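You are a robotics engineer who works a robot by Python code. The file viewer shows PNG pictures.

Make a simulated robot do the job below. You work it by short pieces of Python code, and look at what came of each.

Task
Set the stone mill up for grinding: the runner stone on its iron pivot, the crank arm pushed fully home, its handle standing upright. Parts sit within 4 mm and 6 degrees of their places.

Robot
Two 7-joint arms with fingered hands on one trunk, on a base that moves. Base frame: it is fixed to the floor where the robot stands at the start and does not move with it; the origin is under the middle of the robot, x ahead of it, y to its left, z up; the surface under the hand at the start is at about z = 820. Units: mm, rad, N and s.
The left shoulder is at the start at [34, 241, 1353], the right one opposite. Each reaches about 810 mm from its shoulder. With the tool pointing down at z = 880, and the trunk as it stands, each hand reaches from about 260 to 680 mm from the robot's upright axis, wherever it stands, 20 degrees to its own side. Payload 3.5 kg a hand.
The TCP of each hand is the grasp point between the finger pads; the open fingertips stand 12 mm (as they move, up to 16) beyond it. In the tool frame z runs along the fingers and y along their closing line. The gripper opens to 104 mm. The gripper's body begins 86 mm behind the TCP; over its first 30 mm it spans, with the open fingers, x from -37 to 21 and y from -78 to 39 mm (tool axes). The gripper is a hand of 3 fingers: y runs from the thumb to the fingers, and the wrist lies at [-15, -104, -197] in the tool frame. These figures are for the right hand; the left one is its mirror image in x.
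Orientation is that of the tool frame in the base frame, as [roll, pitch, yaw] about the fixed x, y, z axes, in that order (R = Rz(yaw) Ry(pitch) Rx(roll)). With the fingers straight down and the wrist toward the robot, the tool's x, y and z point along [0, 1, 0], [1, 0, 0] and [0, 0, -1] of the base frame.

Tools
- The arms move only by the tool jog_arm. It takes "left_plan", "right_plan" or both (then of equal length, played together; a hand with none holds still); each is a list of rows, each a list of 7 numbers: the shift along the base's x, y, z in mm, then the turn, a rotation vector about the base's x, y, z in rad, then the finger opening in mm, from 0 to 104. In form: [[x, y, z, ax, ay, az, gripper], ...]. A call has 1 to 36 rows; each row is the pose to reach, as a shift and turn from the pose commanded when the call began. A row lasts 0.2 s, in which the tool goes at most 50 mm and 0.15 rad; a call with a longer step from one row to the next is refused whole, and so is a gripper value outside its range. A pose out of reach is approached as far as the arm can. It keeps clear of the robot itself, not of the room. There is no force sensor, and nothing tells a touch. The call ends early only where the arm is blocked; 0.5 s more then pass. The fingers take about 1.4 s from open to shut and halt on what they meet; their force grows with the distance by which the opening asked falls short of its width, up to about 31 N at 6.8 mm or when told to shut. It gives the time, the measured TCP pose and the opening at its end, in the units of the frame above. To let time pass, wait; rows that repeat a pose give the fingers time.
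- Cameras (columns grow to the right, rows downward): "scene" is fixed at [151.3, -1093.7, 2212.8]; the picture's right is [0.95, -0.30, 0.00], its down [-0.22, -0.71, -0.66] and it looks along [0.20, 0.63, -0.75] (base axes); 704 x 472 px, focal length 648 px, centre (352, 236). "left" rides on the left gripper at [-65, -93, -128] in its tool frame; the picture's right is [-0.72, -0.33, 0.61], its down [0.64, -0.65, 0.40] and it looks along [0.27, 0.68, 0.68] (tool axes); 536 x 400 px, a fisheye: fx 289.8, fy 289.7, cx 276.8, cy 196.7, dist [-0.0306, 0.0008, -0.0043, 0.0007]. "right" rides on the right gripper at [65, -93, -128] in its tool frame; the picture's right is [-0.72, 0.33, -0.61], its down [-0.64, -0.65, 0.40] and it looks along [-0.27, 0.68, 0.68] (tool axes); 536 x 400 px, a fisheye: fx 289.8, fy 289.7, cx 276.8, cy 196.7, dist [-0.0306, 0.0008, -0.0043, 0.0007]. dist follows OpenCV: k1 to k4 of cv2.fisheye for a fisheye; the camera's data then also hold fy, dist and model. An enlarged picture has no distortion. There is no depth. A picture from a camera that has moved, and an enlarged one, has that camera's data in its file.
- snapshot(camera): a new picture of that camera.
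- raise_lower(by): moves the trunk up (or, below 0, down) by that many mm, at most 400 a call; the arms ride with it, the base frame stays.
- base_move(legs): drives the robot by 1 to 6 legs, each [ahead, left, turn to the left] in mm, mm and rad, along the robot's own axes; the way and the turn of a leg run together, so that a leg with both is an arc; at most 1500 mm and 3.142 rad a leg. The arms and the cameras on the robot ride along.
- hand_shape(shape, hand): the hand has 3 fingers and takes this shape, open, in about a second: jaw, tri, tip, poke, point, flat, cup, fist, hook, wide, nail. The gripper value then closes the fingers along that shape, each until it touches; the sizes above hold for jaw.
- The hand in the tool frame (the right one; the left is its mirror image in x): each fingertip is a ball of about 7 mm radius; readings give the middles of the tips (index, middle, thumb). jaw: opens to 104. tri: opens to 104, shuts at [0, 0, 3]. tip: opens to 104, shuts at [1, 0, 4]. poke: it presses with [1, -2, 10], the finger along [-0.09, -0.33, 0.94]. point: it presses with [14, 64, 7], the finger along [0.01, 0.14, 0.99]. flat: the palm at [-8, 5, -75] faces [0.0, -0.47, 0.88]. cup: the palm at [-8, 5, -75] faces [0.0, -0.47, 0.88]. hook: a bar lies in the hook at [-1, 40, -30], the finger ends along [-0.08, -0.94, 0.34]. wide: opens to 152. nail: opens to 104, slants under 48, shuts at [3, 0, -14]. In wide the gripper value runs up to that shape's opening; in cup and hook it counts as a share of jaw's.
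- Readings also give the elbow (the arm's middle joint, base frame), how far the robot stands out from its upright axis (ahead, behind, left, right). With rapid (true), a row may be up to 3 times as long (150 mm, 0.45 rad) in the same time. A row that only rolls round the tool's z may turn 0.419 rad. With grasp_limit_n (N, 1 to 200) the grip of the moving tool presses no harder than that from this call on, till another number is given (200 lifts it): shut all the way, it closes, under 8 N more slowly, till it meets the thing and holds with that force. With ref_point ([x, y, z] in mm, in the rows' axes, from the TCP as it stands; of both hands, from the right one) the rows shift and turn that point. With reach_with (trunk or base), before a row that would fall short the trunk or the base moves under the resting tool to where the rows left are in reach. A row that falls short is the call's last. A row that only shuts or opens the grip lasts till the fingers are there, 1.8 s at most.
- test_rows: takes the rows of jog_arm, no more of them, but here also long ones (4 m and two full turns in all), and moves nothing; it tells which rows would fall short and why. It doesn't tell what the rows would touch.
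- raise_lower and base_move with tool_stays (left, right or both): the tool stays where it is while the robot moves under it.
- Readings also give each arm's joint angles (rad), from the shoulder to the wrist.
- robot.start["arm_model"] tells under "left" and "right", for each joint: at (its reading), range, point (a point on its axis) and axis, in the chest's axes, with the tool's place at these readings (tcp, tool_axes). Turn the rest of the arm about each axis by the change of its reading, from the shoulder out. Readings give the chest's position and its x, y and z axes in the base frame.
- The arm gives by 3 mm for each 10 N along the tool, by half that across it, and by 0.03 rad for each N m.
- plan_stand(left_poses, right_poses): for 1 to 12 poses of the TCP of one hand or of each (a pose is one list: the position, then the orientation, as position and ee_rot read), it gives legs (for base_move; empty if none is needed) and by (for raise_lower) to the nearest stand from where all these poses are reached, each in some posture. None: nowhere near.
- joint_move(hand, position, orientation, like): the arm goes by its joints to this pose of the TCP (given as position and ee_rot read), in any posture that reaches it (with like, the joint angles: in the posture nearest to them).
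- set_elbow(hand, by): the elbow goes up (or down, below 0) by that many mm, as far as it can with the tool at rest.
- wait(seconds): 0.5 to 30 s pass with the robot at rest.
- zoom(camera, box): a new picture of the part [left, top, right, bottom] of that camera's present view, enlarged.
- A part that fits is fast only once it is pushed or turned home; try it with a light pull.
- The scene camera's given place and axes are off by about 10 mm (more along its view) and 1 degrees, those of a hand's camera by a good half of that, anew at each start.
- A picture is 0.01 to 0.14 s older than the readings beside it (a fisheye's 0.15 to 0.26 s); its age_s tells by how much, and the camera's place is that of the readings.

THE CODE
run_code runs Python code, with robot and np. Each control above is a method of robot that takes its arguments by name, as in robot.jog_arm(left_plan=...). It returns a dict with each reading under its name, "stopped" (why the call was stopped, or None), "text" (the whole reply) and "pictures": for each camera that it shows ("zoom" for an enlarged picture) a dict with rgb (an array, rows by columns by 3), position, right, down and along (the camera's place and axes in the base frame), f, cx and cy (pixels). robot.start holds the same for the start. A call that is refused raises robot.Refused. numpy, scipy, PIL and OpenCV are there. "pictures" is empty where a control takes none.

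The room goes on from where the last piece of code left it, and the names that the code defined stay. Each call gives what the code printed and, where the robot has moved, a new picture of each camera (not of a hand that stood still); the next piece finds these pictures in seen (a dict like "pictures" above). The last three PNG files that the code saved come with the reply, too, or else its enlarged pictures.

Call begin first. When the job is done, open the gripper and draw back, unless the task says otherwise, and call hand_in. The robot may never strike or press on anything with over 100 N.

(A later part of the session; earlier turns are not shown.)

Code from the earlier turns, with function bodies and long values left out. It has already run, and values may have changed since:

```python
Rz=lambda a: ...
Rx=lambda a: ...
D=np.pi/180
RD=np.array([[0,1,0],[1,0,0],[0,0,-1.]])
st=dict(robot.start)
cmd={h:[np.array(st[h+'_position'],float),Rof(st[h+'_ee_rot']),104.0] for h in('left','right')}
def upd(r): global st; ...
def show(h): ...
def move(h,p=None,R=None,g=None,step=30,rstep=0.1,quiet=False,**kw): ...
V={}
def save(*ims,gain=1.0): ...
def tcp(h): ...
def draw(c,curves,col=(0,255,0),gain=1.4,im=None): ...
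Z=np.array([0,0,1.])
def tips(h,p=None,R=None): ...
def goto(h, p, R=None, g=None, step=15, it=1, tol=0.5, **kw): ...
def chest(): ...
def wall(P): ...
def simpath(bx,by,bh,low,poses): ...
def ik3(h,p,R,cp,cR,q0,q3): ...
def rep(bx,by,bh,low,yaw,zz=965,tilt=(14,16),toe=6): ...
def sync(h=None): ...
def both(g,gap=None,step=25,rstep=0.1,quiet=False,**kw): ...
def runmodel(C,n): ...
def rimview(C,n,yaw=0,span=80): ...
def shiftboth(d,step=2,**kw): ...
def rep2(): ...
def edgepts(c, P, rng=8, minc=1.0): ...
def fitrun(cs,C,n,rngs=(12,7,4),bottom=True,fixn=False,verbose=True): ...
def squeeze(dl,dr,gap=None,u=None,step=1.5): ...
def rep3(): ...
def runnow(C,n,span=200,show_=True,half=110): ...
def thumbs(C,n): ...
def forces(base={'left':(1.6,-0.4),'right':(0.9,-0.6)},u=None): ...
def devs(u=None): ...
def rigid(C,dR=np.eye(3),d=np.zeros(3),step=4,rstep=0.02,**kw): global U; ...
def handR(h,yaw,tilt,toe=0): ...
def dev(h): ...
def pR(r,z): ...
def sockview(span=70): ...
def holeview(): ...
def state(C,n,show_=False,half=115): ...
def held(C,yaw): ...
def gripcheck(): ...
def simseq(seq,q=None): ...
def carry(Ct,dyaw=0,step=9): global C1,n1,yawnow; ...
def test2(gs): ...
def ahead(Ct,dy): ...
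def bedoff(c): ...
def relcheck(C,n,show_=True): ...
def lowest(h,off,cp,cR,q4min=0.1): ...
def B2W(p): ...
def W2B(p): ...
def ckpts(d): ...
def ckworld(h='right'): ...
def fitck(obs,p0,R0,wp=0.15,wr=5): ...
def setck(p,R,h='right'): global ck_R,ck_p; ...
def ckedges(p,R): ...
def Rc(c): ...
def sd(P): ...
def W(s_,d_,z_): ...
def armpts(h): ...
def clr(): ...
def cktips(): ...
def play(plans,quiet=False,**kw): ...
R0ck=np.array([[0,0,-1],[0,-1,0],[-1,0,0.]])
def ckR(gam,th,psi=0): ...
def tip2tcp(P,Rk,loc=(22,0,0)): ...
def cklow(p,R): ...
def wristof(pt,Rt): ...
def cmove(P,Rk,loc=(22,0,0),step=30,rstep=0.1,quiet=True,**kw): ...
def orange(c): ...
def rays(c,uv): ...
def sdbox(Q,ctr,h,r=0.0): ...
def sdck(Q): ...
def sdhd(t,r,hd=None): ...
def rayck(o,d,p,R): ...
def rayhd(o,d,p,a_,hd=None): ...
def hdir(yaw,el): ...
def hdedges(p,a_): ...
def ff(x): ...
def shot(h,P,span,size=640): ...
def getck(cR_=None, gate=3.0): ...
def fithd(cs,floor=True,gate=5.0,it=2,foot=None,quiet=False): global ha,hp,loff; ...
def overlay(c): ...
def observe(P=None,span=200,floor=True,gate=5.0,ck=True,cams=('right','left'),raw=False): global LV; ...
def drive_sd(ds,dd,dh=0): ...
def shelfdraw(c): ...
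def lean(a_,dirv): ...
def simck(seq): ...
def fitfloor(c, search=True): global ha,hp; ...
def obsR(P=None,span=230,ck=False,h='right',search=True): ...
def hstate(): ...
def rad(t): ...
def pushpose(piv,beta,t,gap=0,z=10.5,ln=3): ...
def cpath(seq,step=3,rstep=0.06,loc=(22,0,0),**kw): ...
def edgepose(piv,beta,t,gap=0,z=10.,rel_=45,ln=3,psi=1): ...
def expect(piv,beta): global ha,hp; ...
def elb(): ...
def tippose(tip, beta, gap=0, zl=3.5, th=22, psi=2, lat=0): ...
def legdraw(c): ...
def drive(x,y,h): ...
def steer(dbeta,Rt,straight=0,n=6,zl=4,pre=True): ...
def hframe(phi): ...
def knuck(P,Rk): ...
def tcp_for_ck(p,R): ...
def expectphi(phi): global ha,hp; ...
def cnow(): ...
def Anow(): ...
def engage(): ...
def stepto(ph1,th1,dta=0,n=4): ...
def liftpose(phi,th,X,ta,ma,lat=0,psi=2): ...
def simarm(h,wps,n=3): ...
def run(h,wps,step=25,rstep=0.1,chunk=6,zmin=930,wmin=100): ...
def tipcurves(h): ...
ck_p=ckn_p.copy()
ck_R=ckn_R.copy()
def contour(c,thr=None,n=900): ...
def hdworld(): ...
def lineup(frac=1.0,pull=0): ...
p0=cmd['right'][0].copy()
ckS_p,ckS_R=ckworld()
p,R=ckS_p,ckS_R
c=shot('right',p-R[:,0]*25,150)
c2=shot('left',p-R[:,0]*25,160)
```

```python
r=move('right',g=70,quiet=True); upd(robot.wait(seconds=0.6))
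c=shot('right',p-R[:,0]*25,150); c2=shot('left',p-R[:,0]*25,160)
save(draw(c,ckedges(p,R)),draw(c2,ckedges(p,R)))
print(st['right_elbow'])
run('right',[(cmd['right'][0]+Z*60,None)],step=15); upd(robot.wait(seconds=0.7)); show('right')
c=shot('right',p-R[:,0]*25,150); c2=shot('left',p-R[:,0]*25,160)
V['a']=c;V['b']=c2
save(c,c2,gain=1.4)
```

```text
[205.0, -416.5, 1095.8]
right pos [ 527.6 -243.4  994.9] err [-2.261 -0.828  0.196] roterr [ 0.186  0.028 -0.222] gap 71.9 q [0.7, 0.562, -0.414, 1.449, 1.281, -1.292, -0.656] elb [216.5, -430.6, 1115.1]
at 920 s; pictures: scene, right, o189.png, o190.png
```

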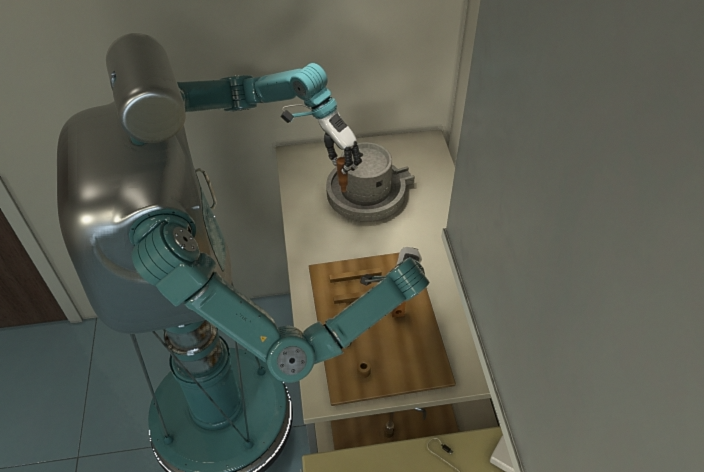

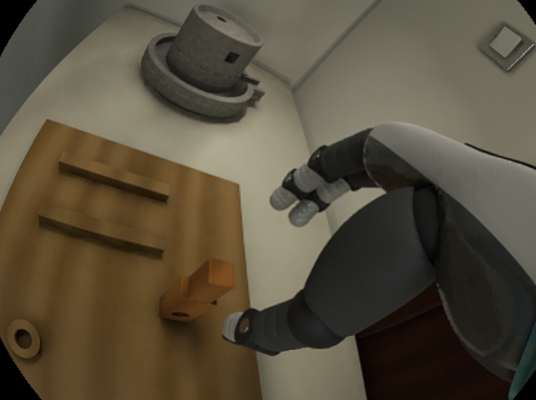

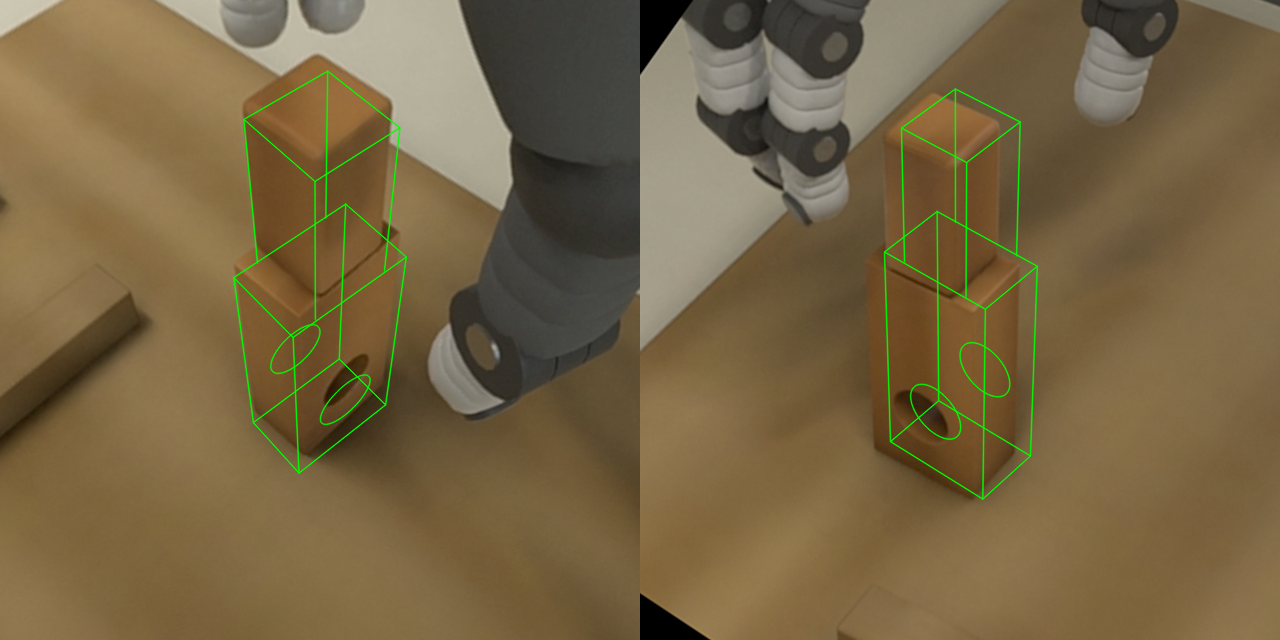

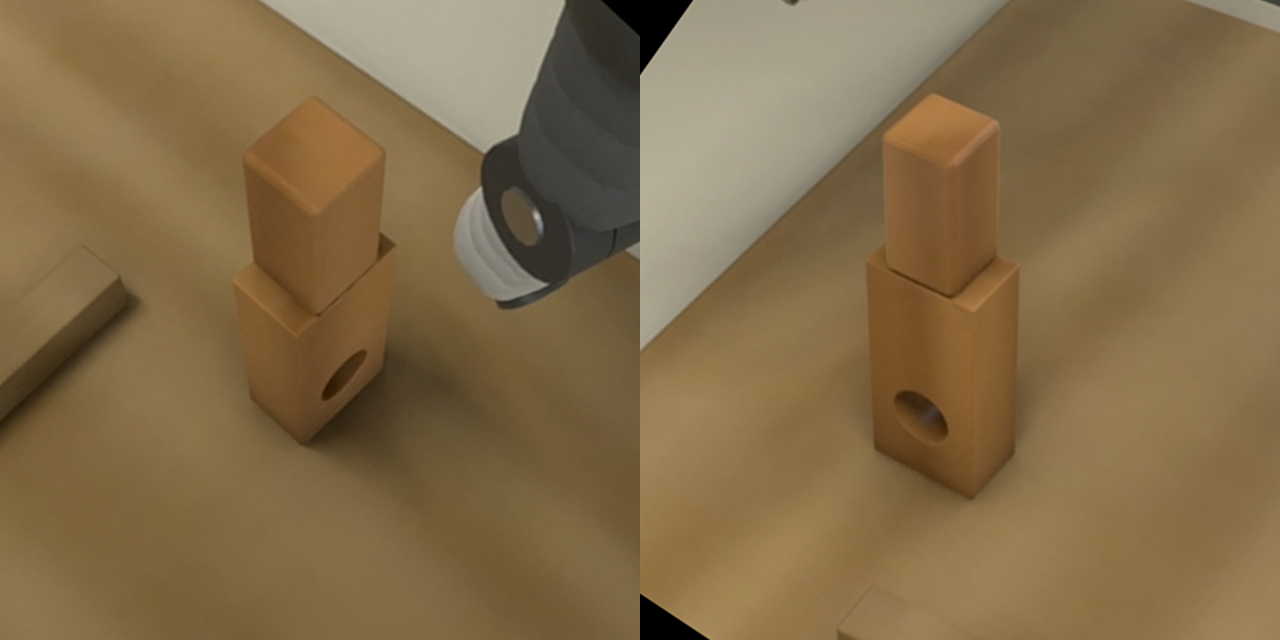

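```python
a,b=V['a'],V['b']
obs=[(a,'eRt',305,444),(a,'sRt',300,337),(a,'eRb',250,397),(a,'sRb',233,281),(a,'eLt',384,369),(a,'sLt',396,245),(a,'ht',345,375),
     (b,'eLb',234,448),(b,'eRb',332,499),(b,'eRt',374,453),(b,'sLb',227,262),(b,'sRb',332,312),(b,'sRt',379,265),(b,'hb',281,416)]
pS,RS=fitck(obs,ckS_p,ckS_R,wp=0.05,wr=2)
print(pS,RS, np.degrees(np.arctan2(RS[1,1],RS[0,1])))
save(draw(a,ckedges(pS,RS)),draw(b,ckedges(pS,RS)))
print(R0ck, ckR(75,0,0), ckR(75,-90,0),ckR(75,90,0))
```

```text
fit shift [ 3.3  2.7 -0.2] rot [-0.4 -0.2  5. ] res 0.67
[ 526.142 -229.636  854.717] [[ 0.004  0.985 -0.177]
 [-0.003 -0.175 -0.985]
 [-1.001  0.003  0.002]] -10.051855536348896
[[ 0.  0. -1.]
 [ 0. -1.  0.]
 [-1.  0.  0.]] [[ 0.     0.966 -0.259]
 [ 0.    -0.259 -0.966]
 [-1.     0.     0.   ]] [[ 0.259  0.966 -0.   ]
 [ 0.966 -0.259 -0.   ]
 [-0.     0.    -1.   ]] [[-0.259  0.966 -0.   ]
 [-0.966 -0.259 -0.   ]
 [-0.     0.     1.   ]]
at 920 s; pictures: o191.png
```

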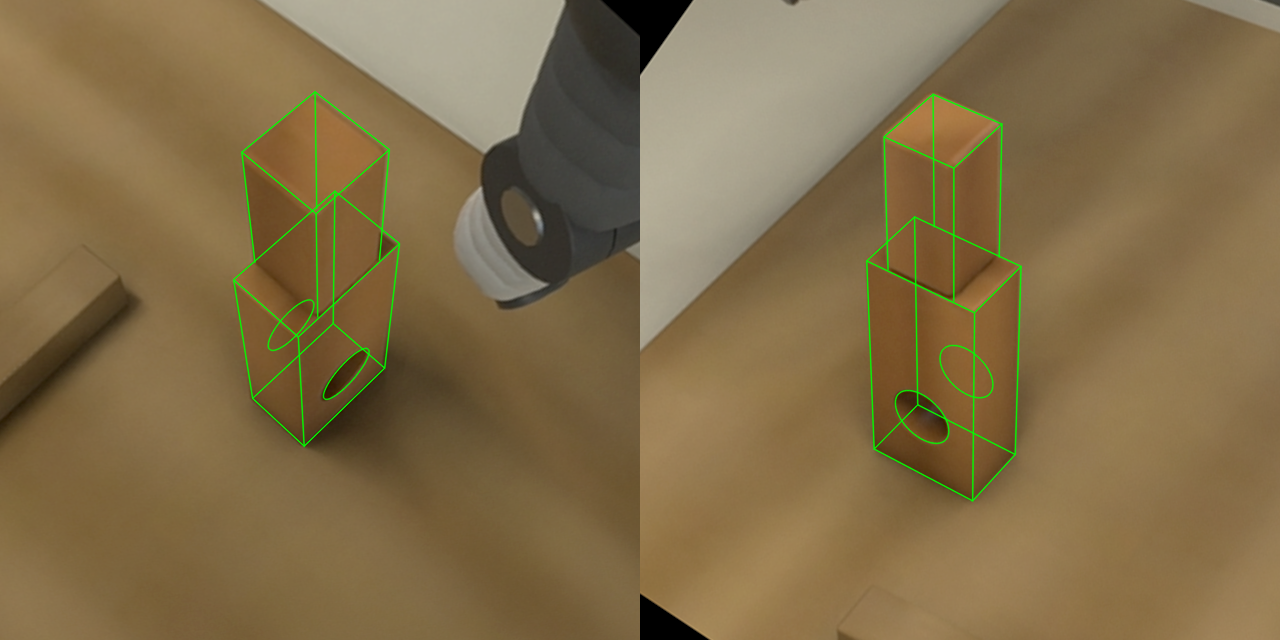

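```python
upd(robot.hand_shape(shape='jaw',hand='right')); cmd['right'][2]=104
RS=ckR(79.9,0,0); pS=np.array([526.1,-229.6,854.3])
def Rg(t,yaw=-10.1): return Rz(yaw*D)@Rx(t*D)@RD
Rside=Rg(78)
Gp=pS-RS[:,0]*70-Rside[:,2]*6
print(Gp,Rside)
back=np.array([-0.175,-0.985,0])
wps=[(np.array([525,-250,1010.]),Rg(10)),(Gp+back*45+Z*70,Rg(45)),(Gp+back*45+Z*40,Rg(78)),(Gp+back*45+Z*8,Rside),(Gp,Rside)]
print(simarm('right',wps))
```

```text
[ 525.071 -235.378  925.547] [[ 0.036  0.985  0.172]
 [ 0.205 -0.175  0.963]
 [ 0.978  0.    -0.208]]
   right tcp [ 525. -250. 1010.] e 0 elb [ 191. -381. 1065.] wr [ 414. -280. 1202.] cam [ 441. -193. 1147.] wall 918 q [ 0.53  0.38 -0.32  1.88  0.32 -1.55  0.65]
   right tcp [ 517. -280.  996.] e 0 elb [ 123. -390. 1037.] wr [ 388. -409. 1124.] cam [ 418. -307. 1132.] wall 939 q [ 0.26  0.37  0.1   1.76  0.91 -1.17  0.42]
   right tcp [ 517. -280.  966.] e 0 elb [ 124. -346. 1023.] wr [ 380. -454.  992.] cam [ 406. -373. 1056.] wall 895 q [ 0.26  0.19  0.35  1.3   1.5  -1.13 -0.06]
   right tcp [ 517. -280.  934.] e 0 elb [ 131. -343. 1025.] wr [ 380. -454.  960.] cam [ 406. -373. 1024.] wall 891 q [ 0.29  0.18  0.37  1.16  1.53 -1.14 -0.2 ]
   right tcp [ 525. -235.  926.] e 0 elb [ 132. -319. 1020.] wr [ 388. -410.  952.] cam [ 414. -329. 1016.] wall 867 q [ 0.29  0.11  0.32  1.18  1.49 -1.07 -0.2 ]
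True
at 921 s; pictures: scene, right
```

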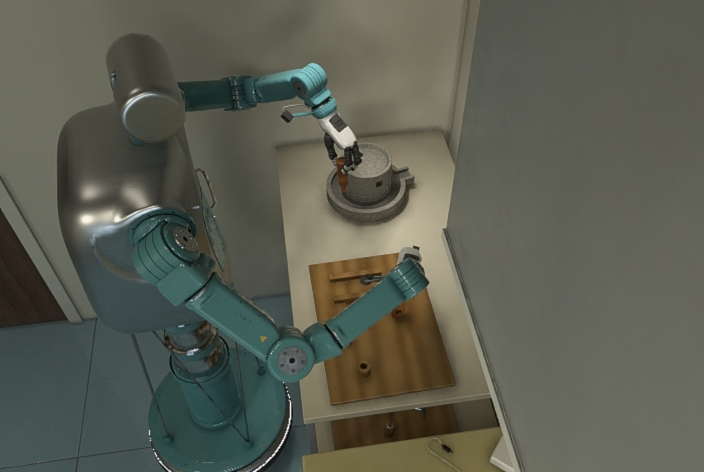

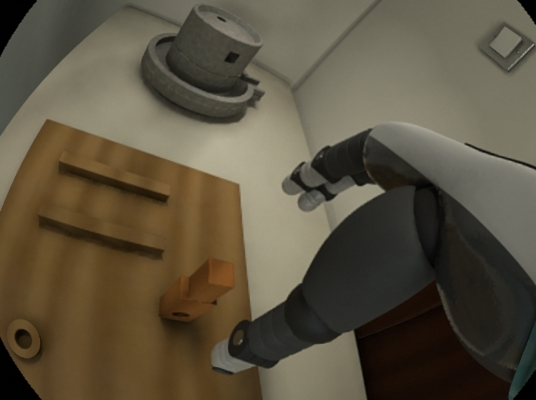

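```python
move('right',g=66,quiet=True)
ok=run('right',[(np.array([525,-245,1010.]),Rg(10)),(Gp+back*15+Z*75,Rg(45)),(Gp+back*15+Z*55,Rg(78))],chunk=4,zmin=970)
upd(robot.wait(seconds=0.7)); show('right'); print(ok)
c=shot('right',pS-RS[:,0]*45,160); c2=shot('left',pS-RS[:,0]*60,200)
save(draw(c,ckedges(pS,RS)),draw(c2,ckedges(pS,RS)+[t[None] for t in tips('right')]))
```

```text
right pos [ 522.  -249.3  981.7] err [-0.446  0.853  1.153] roterr [ 0.077  0.211 -0.076] gap 66.3 q [0.215, 0.279, 0.145, 1.41, 1.583, -0.939, 0.047] elb [109.9, -367.4, 1026.2]
True
at 932 s; pictures: scene, right, o192.png
```

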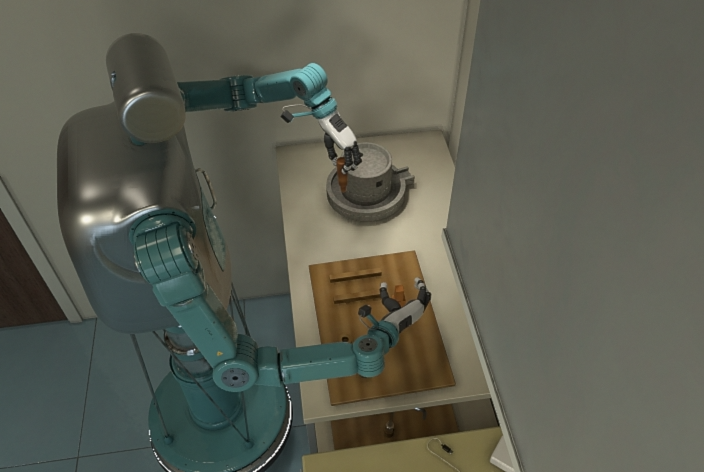

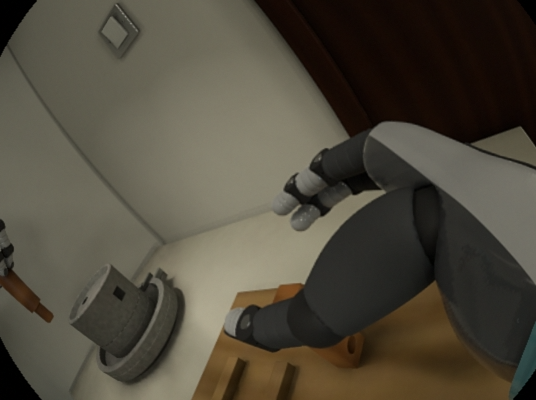

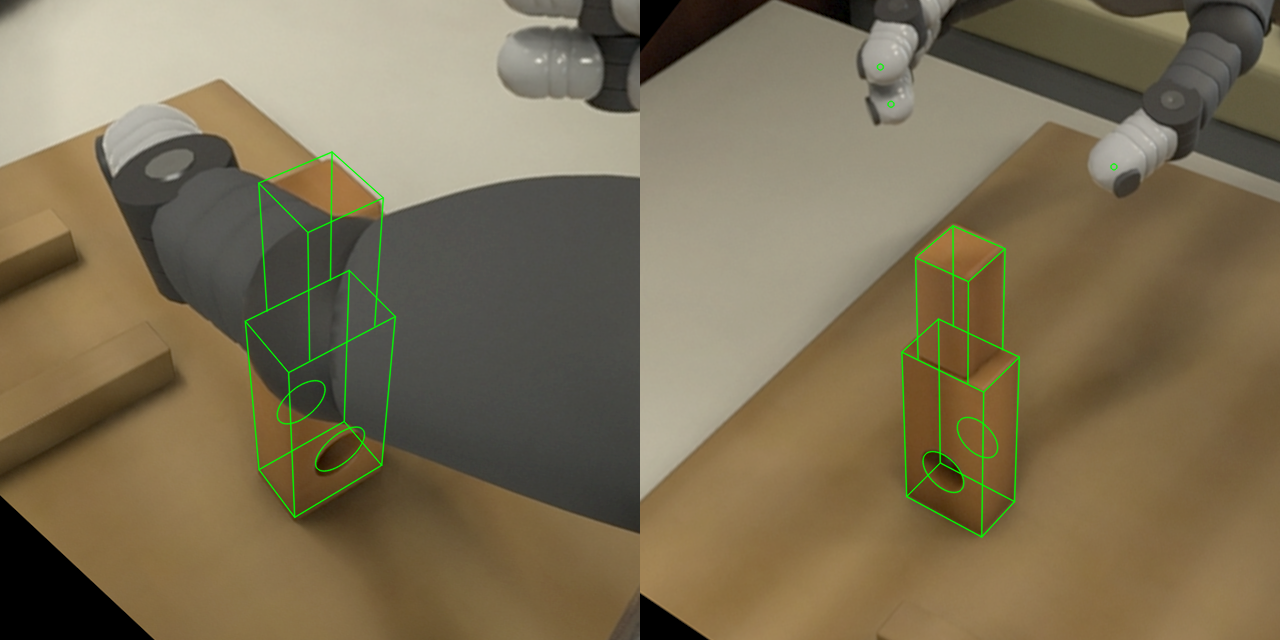

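```python
ok=run('right',[(Gp+back*6+Z*10,Rside),(Gp,Rside)],step=12,chunk=3,zmin=970)
move('right',g=40,quiet=True)
upd(robot.wait(seconds=0.8)); show('right'); print(ok,tcp('right')[0])
T=tips('right'); print('tips in crank frame',((T-pS)@RS).round(1))
c=shot('right',pS-RS[:,0]*60,110); c2=shot('left',pS-RS[:,0]*60,130)
save(draw(c,ckedges(pS,RS)+[t[None] for t in T]),draw(c2,ckedges(pS,RS)+[t[None] for t in T]))
```

```text
right pos [ 523.6 -234.7  926.5] err [-1.471  0.678  0.953] roterr [ 0.064  0.141 -0.126] gap 38.8 q [0.255, 0.206, 0.154, 1.192, 1.642, -0.944, -0.19] elb [123.1, -344.2, 1022.9]
True [ 524.751 -234.659  924.408]
tips in crank frame [[-75.   26.3  -0.1]
 [-58.3  26.2   3.2]
 [-69.7 -28.4   2.3]]
at 935 s; pictures: scene, right, o193.png
```

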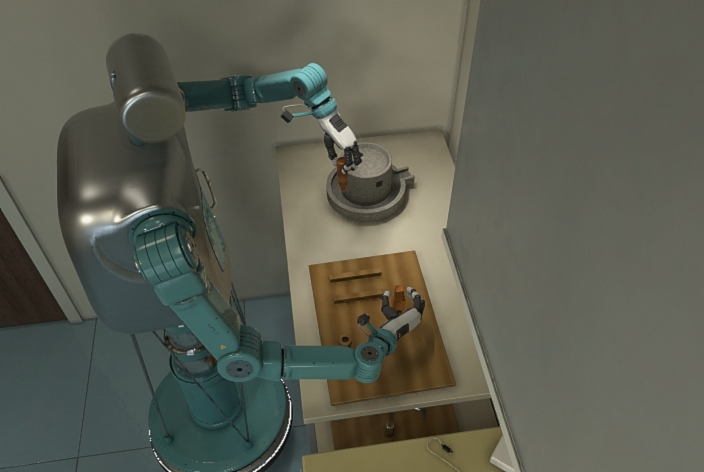

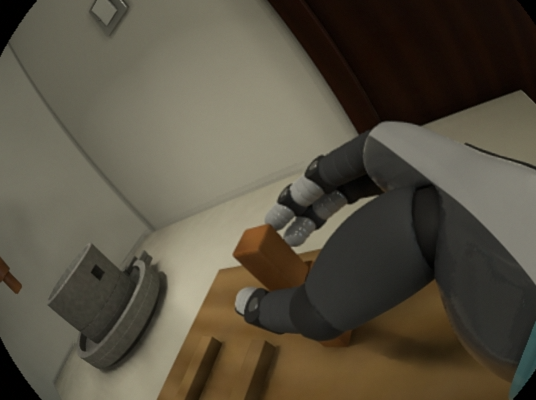

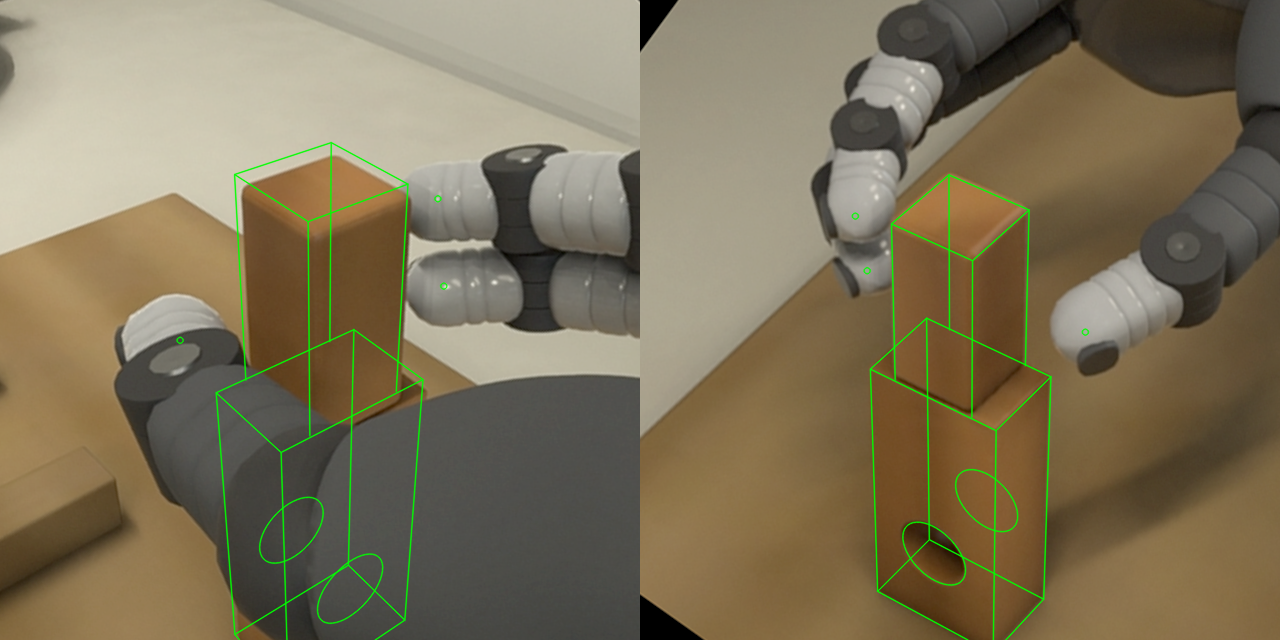

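```python
move('right',cmd['right'][0]+RS[:,1]*1.2+back*-0.5,g=27,quiet=True,grasp_limit_n=25); upd(robot.wait(seconds=0.5)); print(st['right_finger_gap'])
move('right',g=0,quiet=True,grasp_limit_n=25); upd(robot.wait(seconds=1.0)); show('right')
T=tips('right'); print('tips in crank frame',((T-pS)@RS).round(1))
c=shot('right',pS-RS[:,0]*50,130); c2=shot('left',pS-RS[:,0]*40,150)
V['a']=c;V['b']=c2
save(draw(c,ckedges(pS,RS)+[t[None] for t in T]),draw(c2,ckedges(pS,RS)+[t[None] for t in T]))
```

```text
26.1
right pos [ 526.  -232.9  926.6] err [-0.34   2.196  1.053] roterr [ 0.046  0.047 -0.116] gap 14.8 q [0.258, 0.204, 0.154, 1.187, 1.642, -0.944, -0.192] elb [125.2, -344.4, 1021.4]
tips in crank frame [[-76.1  14.7  -1.5]
 [-59.7  15.8   1.9]
 [-70.4 -14.1   1.4]]
at 939 s; pictures: scene, right, o194.png
```

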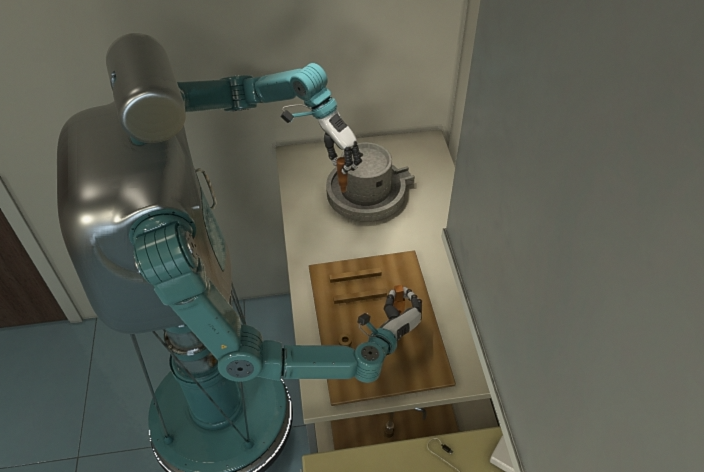

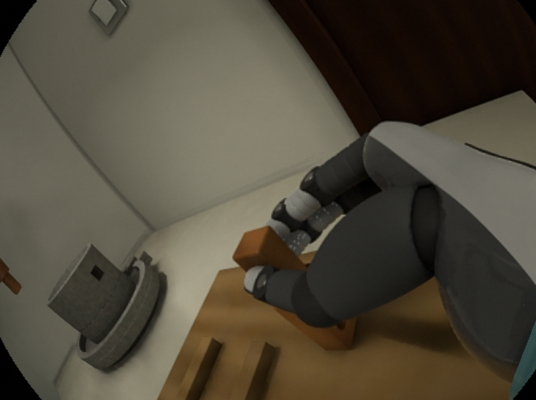

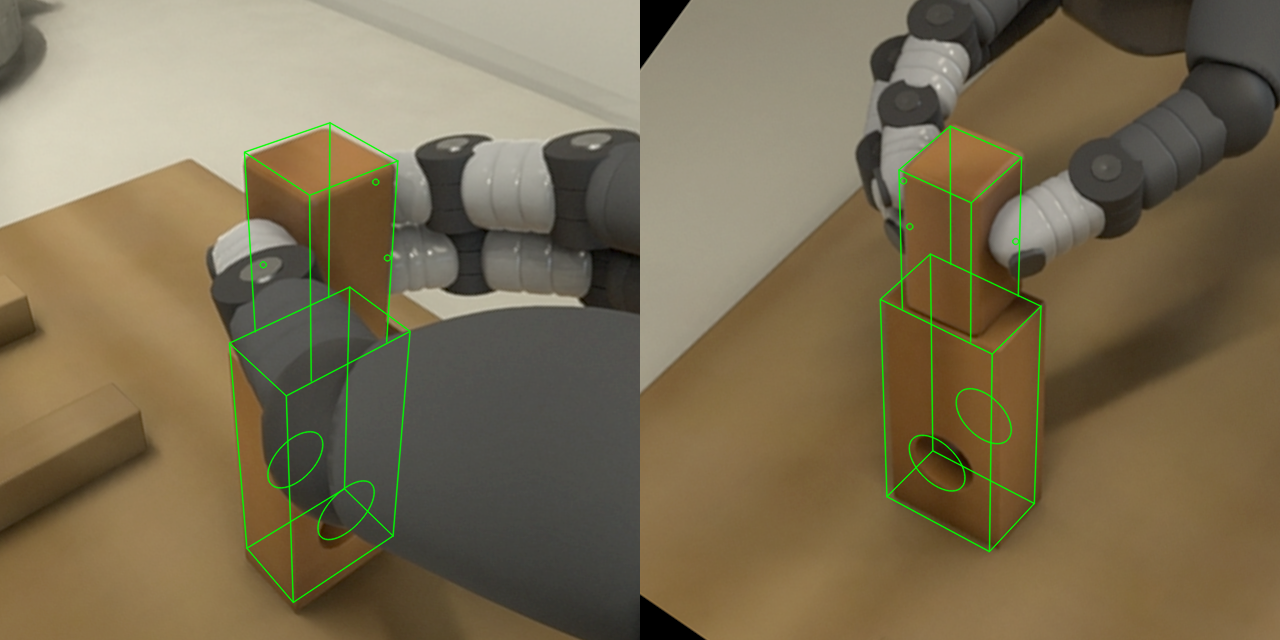

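```python
setck(pS,RS); ckn_p,ckn_R=ck_p.copy(),ck_R.copy(); print(ck_p,ck_R)
P1=cmd['right'][0]+Z*35
wps=[(P1,Rside),(P1+np.array([0,10,10]),Rg(40)),(P1+np.array([0,20,0]),Rg(0)),(np.array([530,-212,890.]),Rg(-12))]
print(simarm('right',wps))
ok=run('right',wps[:1],step=10,zmin=970); upd(robot.wait(seconds=0.5)); print(st['right_finger_gap'])
ok=run('right',wps[1:],step=20,rstep=0.1,chunk=5,zmin=970)
upd(robot.wait(seconds=0.8)); show('right')
p,R=ckworld(); print(p,R)
c=shot('right',p-R[:,0]*40,150); c2=shot('left',p-R[:,0]*35,150)
V['a']=c;V['b']=c2
save(draw(c,ckedges(p,R)),draw(c2,ckedges(p,R)))
```

```text
[-69.052  -0.496  18.547] [[-0.978  0.002 -0.209]
 [ 0.002  1.     0.001]
 [ 0.21   0.001 -0.978]]
   right tcp [ 526. -235.  961.] e 0 elb [ 117. -353. 1023.] wr [ 389. -410.  987.] cam [ 415. -329. 1051.] wall 903 q [ 0.24  0.24  0.14  1.33  1.59 -0.93 -0.04]
   right tcp [ 526. -225.  971.] e 0 elb [ 132. -369. 1032.] wr [ 399. -343. 1112.] cam [ 429. -241. 1110.] wall 916 q [ 0.29  0.31 -0.07  1.76  0.7  -1.11  0.54]
   right tcp [ 526. -215.  961.] e 0 elb [ 194. -338. 1053.] wr [ 421. -212. 1158.] cam [ 446. -135. 1089.] wall 876 q [ 0.53  0.24 -0.46  1.75  0.04 -1.54  0.64]
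   right tcp [ 530. -212.  890.] e 0 elb [ 197. -316. 1050.] wr [ 432. -168. 1086.] cam [ 454. -107. 1002.] wall 853 q [ 0.54  0.18 -0.62  1.5  -0.16 -1.44  0.68]
True
14.6
right pos [ 528.6 -213.5  890.2] err [-1.4 -1.5  0.2] roterr [ 0.224 -0.188 -0.286] gap 14.6 q [0.564, 0.223, -0.679, 1.51, -0.113, -1.45, 0.742] elb [200.4, -329.3, 1058.5]
[ 514.96  -283.744  887.351] [[-0.179  0.984  0.001]
 [-0.984 -0.179 -0.004]
 [-0.004 -0.002  1.   ]]
at 947 s; pictures: scene, right, o195.png
```

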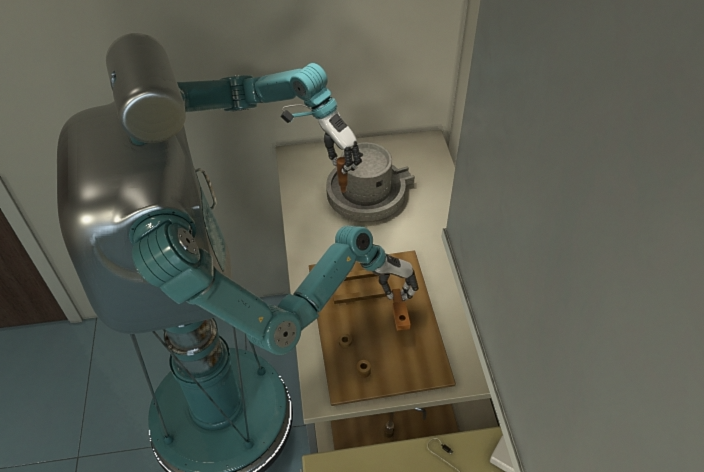

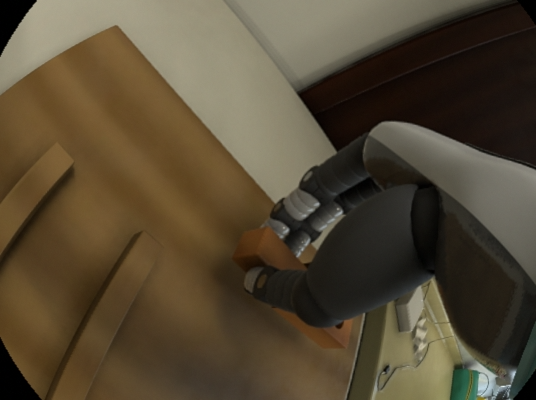

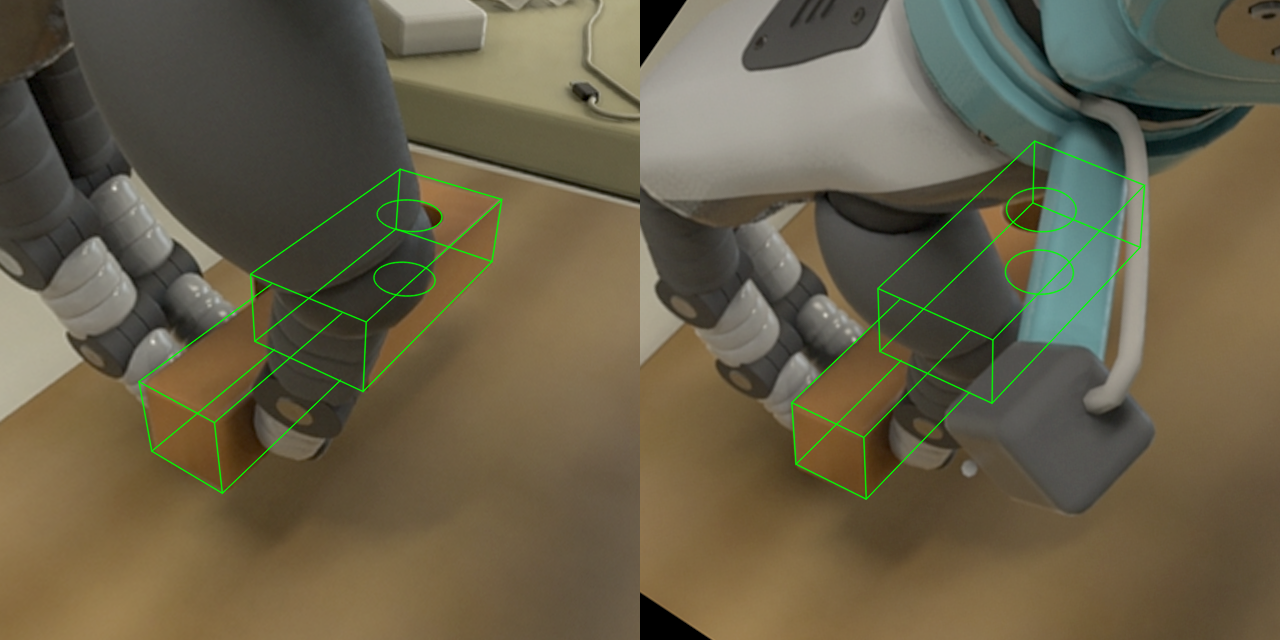

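```python
p0=cmd['right'][0].copy()
run('right',[(p0-Z*38,None)],step=10,zmin=970); upd(robot.wait(seconds=0.6)); print(ckworld()[0])
for dz in (42,44,46):
    move('right',p0-Z*dz,step=2,quiet=True); upd(robot.wait(seconds=0.6)); print(dz,ckworld()[0].round(1),st['right_position'],st['right_finger_gap'])
pF,RF_=ckworld()
for g in (26,45):
    move('right',g=g,quiet=True); upd(robot.wait(seconds=0.5))
run('right',[(cmd['right'][0]+Z*50,None)],step=12,zmin=970)
move('right',g=70,quiet=True)
run('right',[(np.array([520,-275,910.]),Rg(0))],step=20,zmin=970); upd(robot.wait(seconds=0.8)); show('right')
c=shot('right',pF-RF_[:,0]*32,150); c2=shot('left',pF-RF_[:,0]*32,150)
V['a']=c;V['b']=c2
save(draw(c,ckedges(pF,RF_)),draw(c2,ckedges(pF,RF_))); save(c,c2,gain=1.4)
```

```text
[ 516.971 -283.04   848.247]
42 [ 516.2 -282.2  843.7] [528.4, -211.6, 848.7] 14.1
44 [ 516.5 -280.7  843.1] [529.3, -210.7, 847.2] 14.1
46 [ 517.3 -281.4  841.2] [528.8, -211.3, 846.3] 14.1
right pos [ 519.  -274.3  910.7] err [-1.   0.7  0.7] roterr [-0.107  0.054 -0.202] gap 66.9 q [0.443, 0.431, -0.482, 1.716, 0.157, -1.342, 0.686] elb [165.4, -391.7, 1056.2]
at 960 s; pictures: scene, right, o196.png, o197.png
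```

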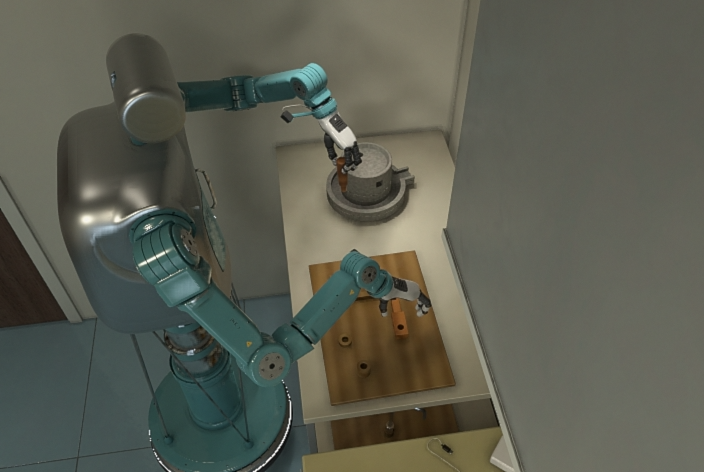

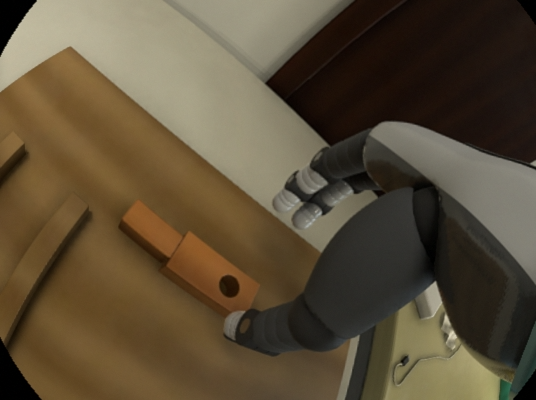

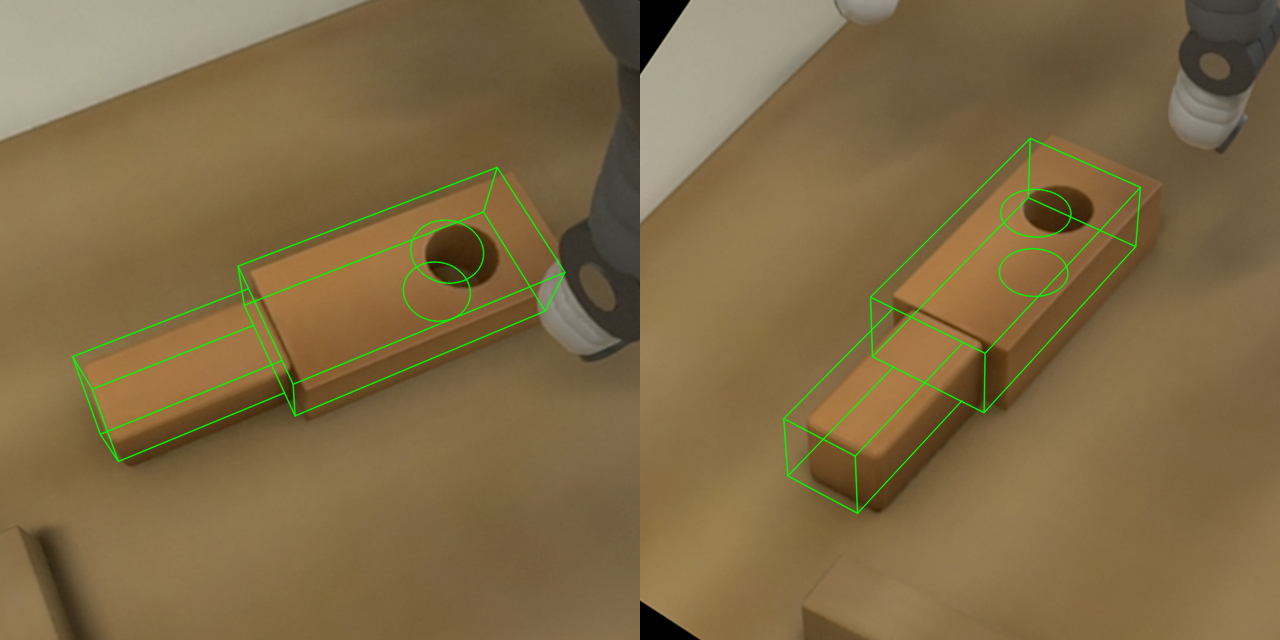

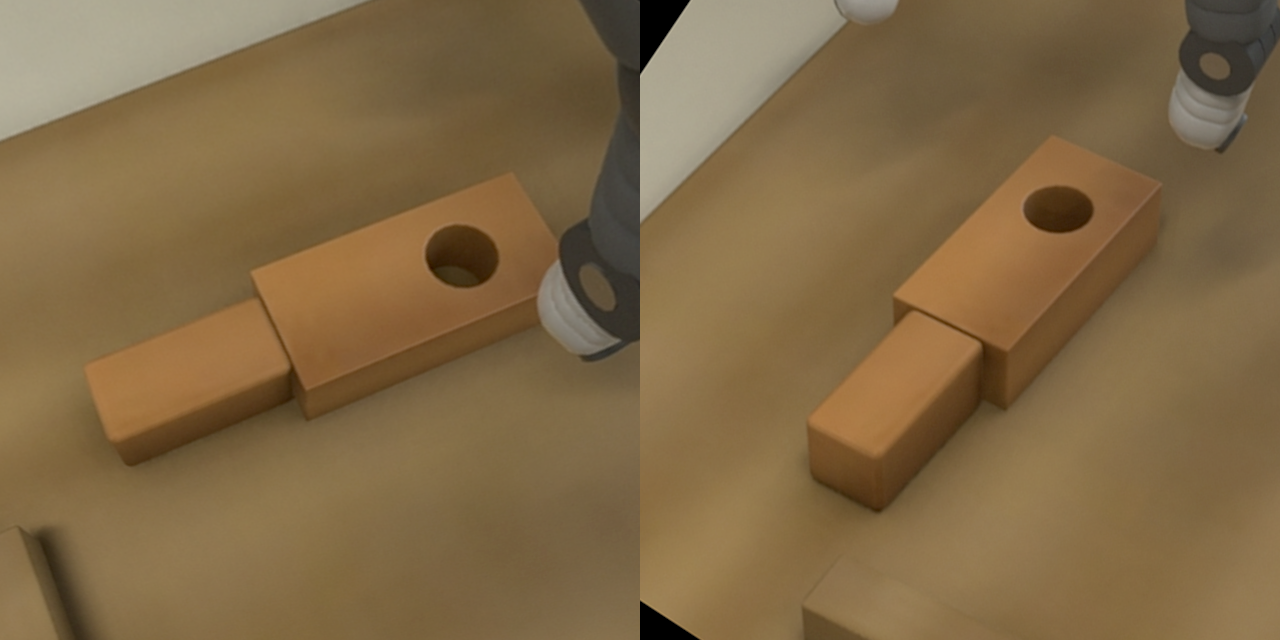

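```python
a,b=V['a'],V['b']
obs=[(a,'sLt',251,271),(a,'sRt',307,390),(a,'sRb',307,419),(a,'eLt',512,173),(a,'ht',462,256),
     (b,'sLt',254,296),(b,'sRt',367,350),(b,'sRb',366,409),(b,'eRt',522,184),(b,'eRb',517,242),(b,'eLt',412,136),(b,'ht',418,209)]
pF,RF_=fitck(obs,pF,RF_,wp=0.05,wr=2)
yawF=np.degrees(np.arctan2(RF_[1,1],RF_[0,1])); print(pF,RF_,yawF)
RF_=ckR(yawF+90,90,0); pF[2]=841.9; print(RF_)
Gf=pF-RF_[:,0]*8+Z*4.3
move('right',g=54,quiet=True)
run('right',[(Gf+Z*30,Rg(0,yawF)),(Gf+Z*3,None)],step=12,zmin=970)
goto('right',Gf,step=3)
T=tips('right'); print('tips in crank frame',((T-pF)@RF_).round(1))
c=shot('right',pF-RF_[:,0]*32,150); c2=shot('left',pF-RF_[:,0]*32,150)
save(draw(c,ckedges(pF,RF_)+[t[None] for t in T]),draw(c2,ckedges(pF,RF_)+[t[None] for t in T]))
```

```text
fit shift [-4.8 -1.2  1.9] rot [ 0.1  0.7 -0.4] res 1.37
[ 512.561 -282.675  843.072] [[-0.185  0.983  0.008]
 [-0.983 -0.185 -0.006]
 [-0.004 -0.009  1.   ]] -10.648138570330625
[[-0.185  0.983 -0.   ]
 [-0.983 -0.185 -0.   ]
 [-0.     0.     1.   ]]
right at [ 514.373 -274.729  847.494] err [0.333 0.084 1.294] rot [-0.117  0.123 -0.12 ] read [514.8, -275.2, 847.7] gap 52.4
tips in crank frame [[-14.1  34.1   1.5]
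 [  3.2  35.1   1.5]
 [ -8.  -33.9   2.8]]
at 965 s; pictures: scene, right, o198.png
```

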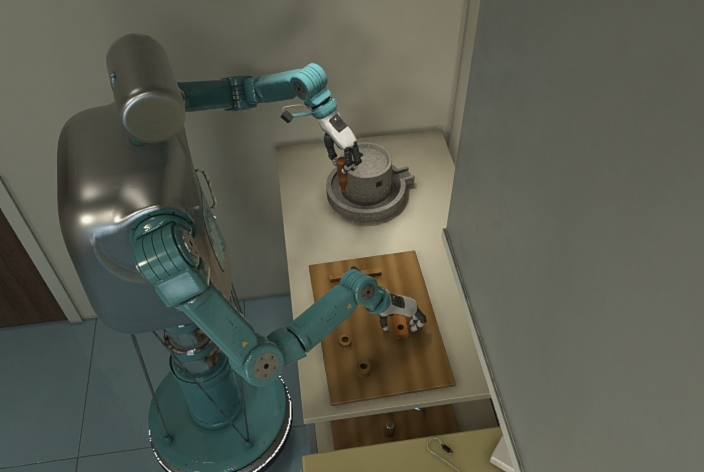

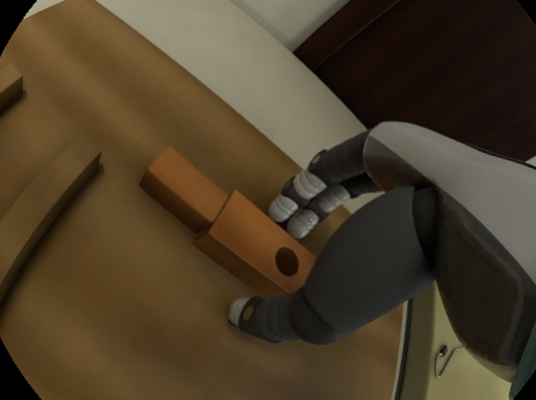

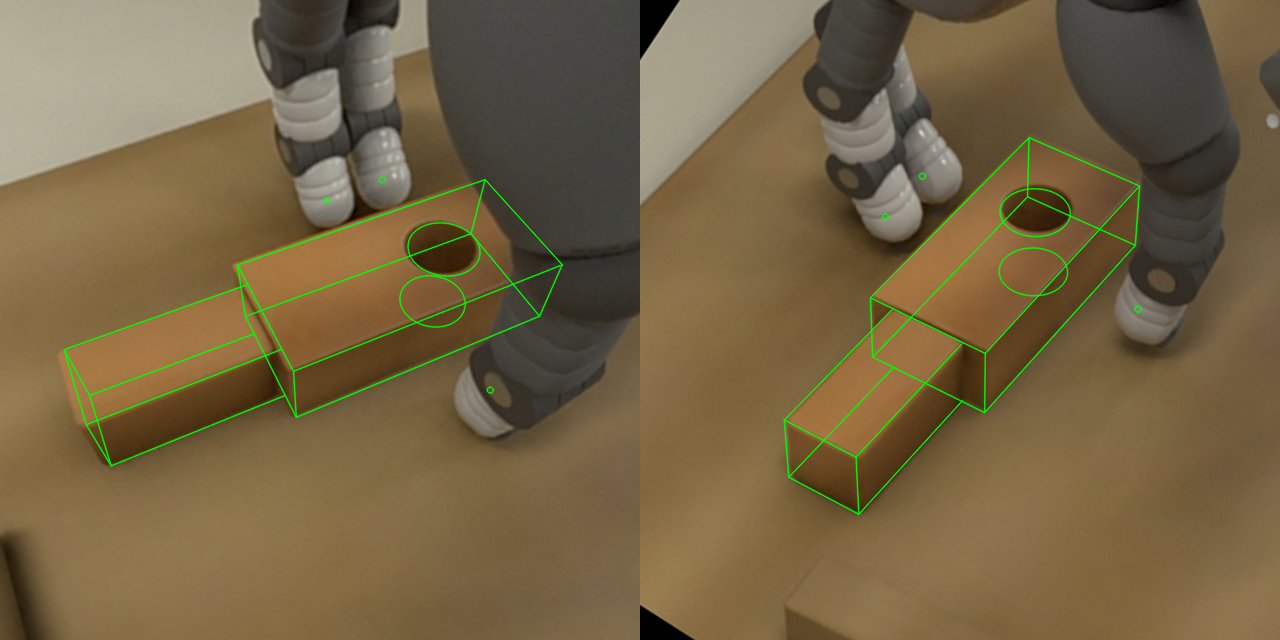

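```python
move('right',cmd['right'][0]-Z*1.8-RF_[:,1]*0.3,g=39,quiet=True,grasp_limit_n=12); upd(robot.wait(seconds=0.5)); print(st['right_finger_gap'])
move('right',g=0,quiet=True,grasp_limit_n=12); upd(robot.wait(seconds=0.8)); print(st['right_finger_gap'])
move('right',g=0,quiet=True,grasp_limit_n=30); upd(robot.wait(seconds=0.8)); print(st['right_finger_gap'])
T=tips('right'); print('tips in crank frame',((T-pF)@RF_).round(1))
setck(pF,RF_); print(ck_p,ck_R)
run('right',[(cmd['right'][0]+Z*40,None)],step=8,zmin=970); upd(robot.wait(seconds=0.8)); show('right')
p,R=ckworld()
c=shot('right',p-R[:,0]*32,140); c2=shot('left',p-R[:,0]*32,140)
V['a']=c;V['b']=c2
save(draw(c,ckedges(p,R)),draw(c2,ckedges(p,R))); save(c,c2,gain=1.4)
```

```text
40.0
28.3
22.9
tips in crank frame [[-13.8  19.2  -1. ]
 [  3.   19.2  -1.4]
 [ -9.4 -21.7   0.3]]
[-8.407 -0.441  3.289] [[-1.     0.002 -0.001]
 [ 0.002  1.    -0.001]
 [ 0.001 -0.001 -1.   ]]
right pos [ 514.8 -275.3  885.9] err [-1.037  0.53   0.884] roterr [-0.085  0.167 -0.169] gap 22.3 q [0.415, 0.431, -0.501, 1.67, 0.133, -1.274, 0.714] elb [162.4, -392.4, 1052.7]
at 972 s; pictures: scene, right, o199.png, o200.png
```

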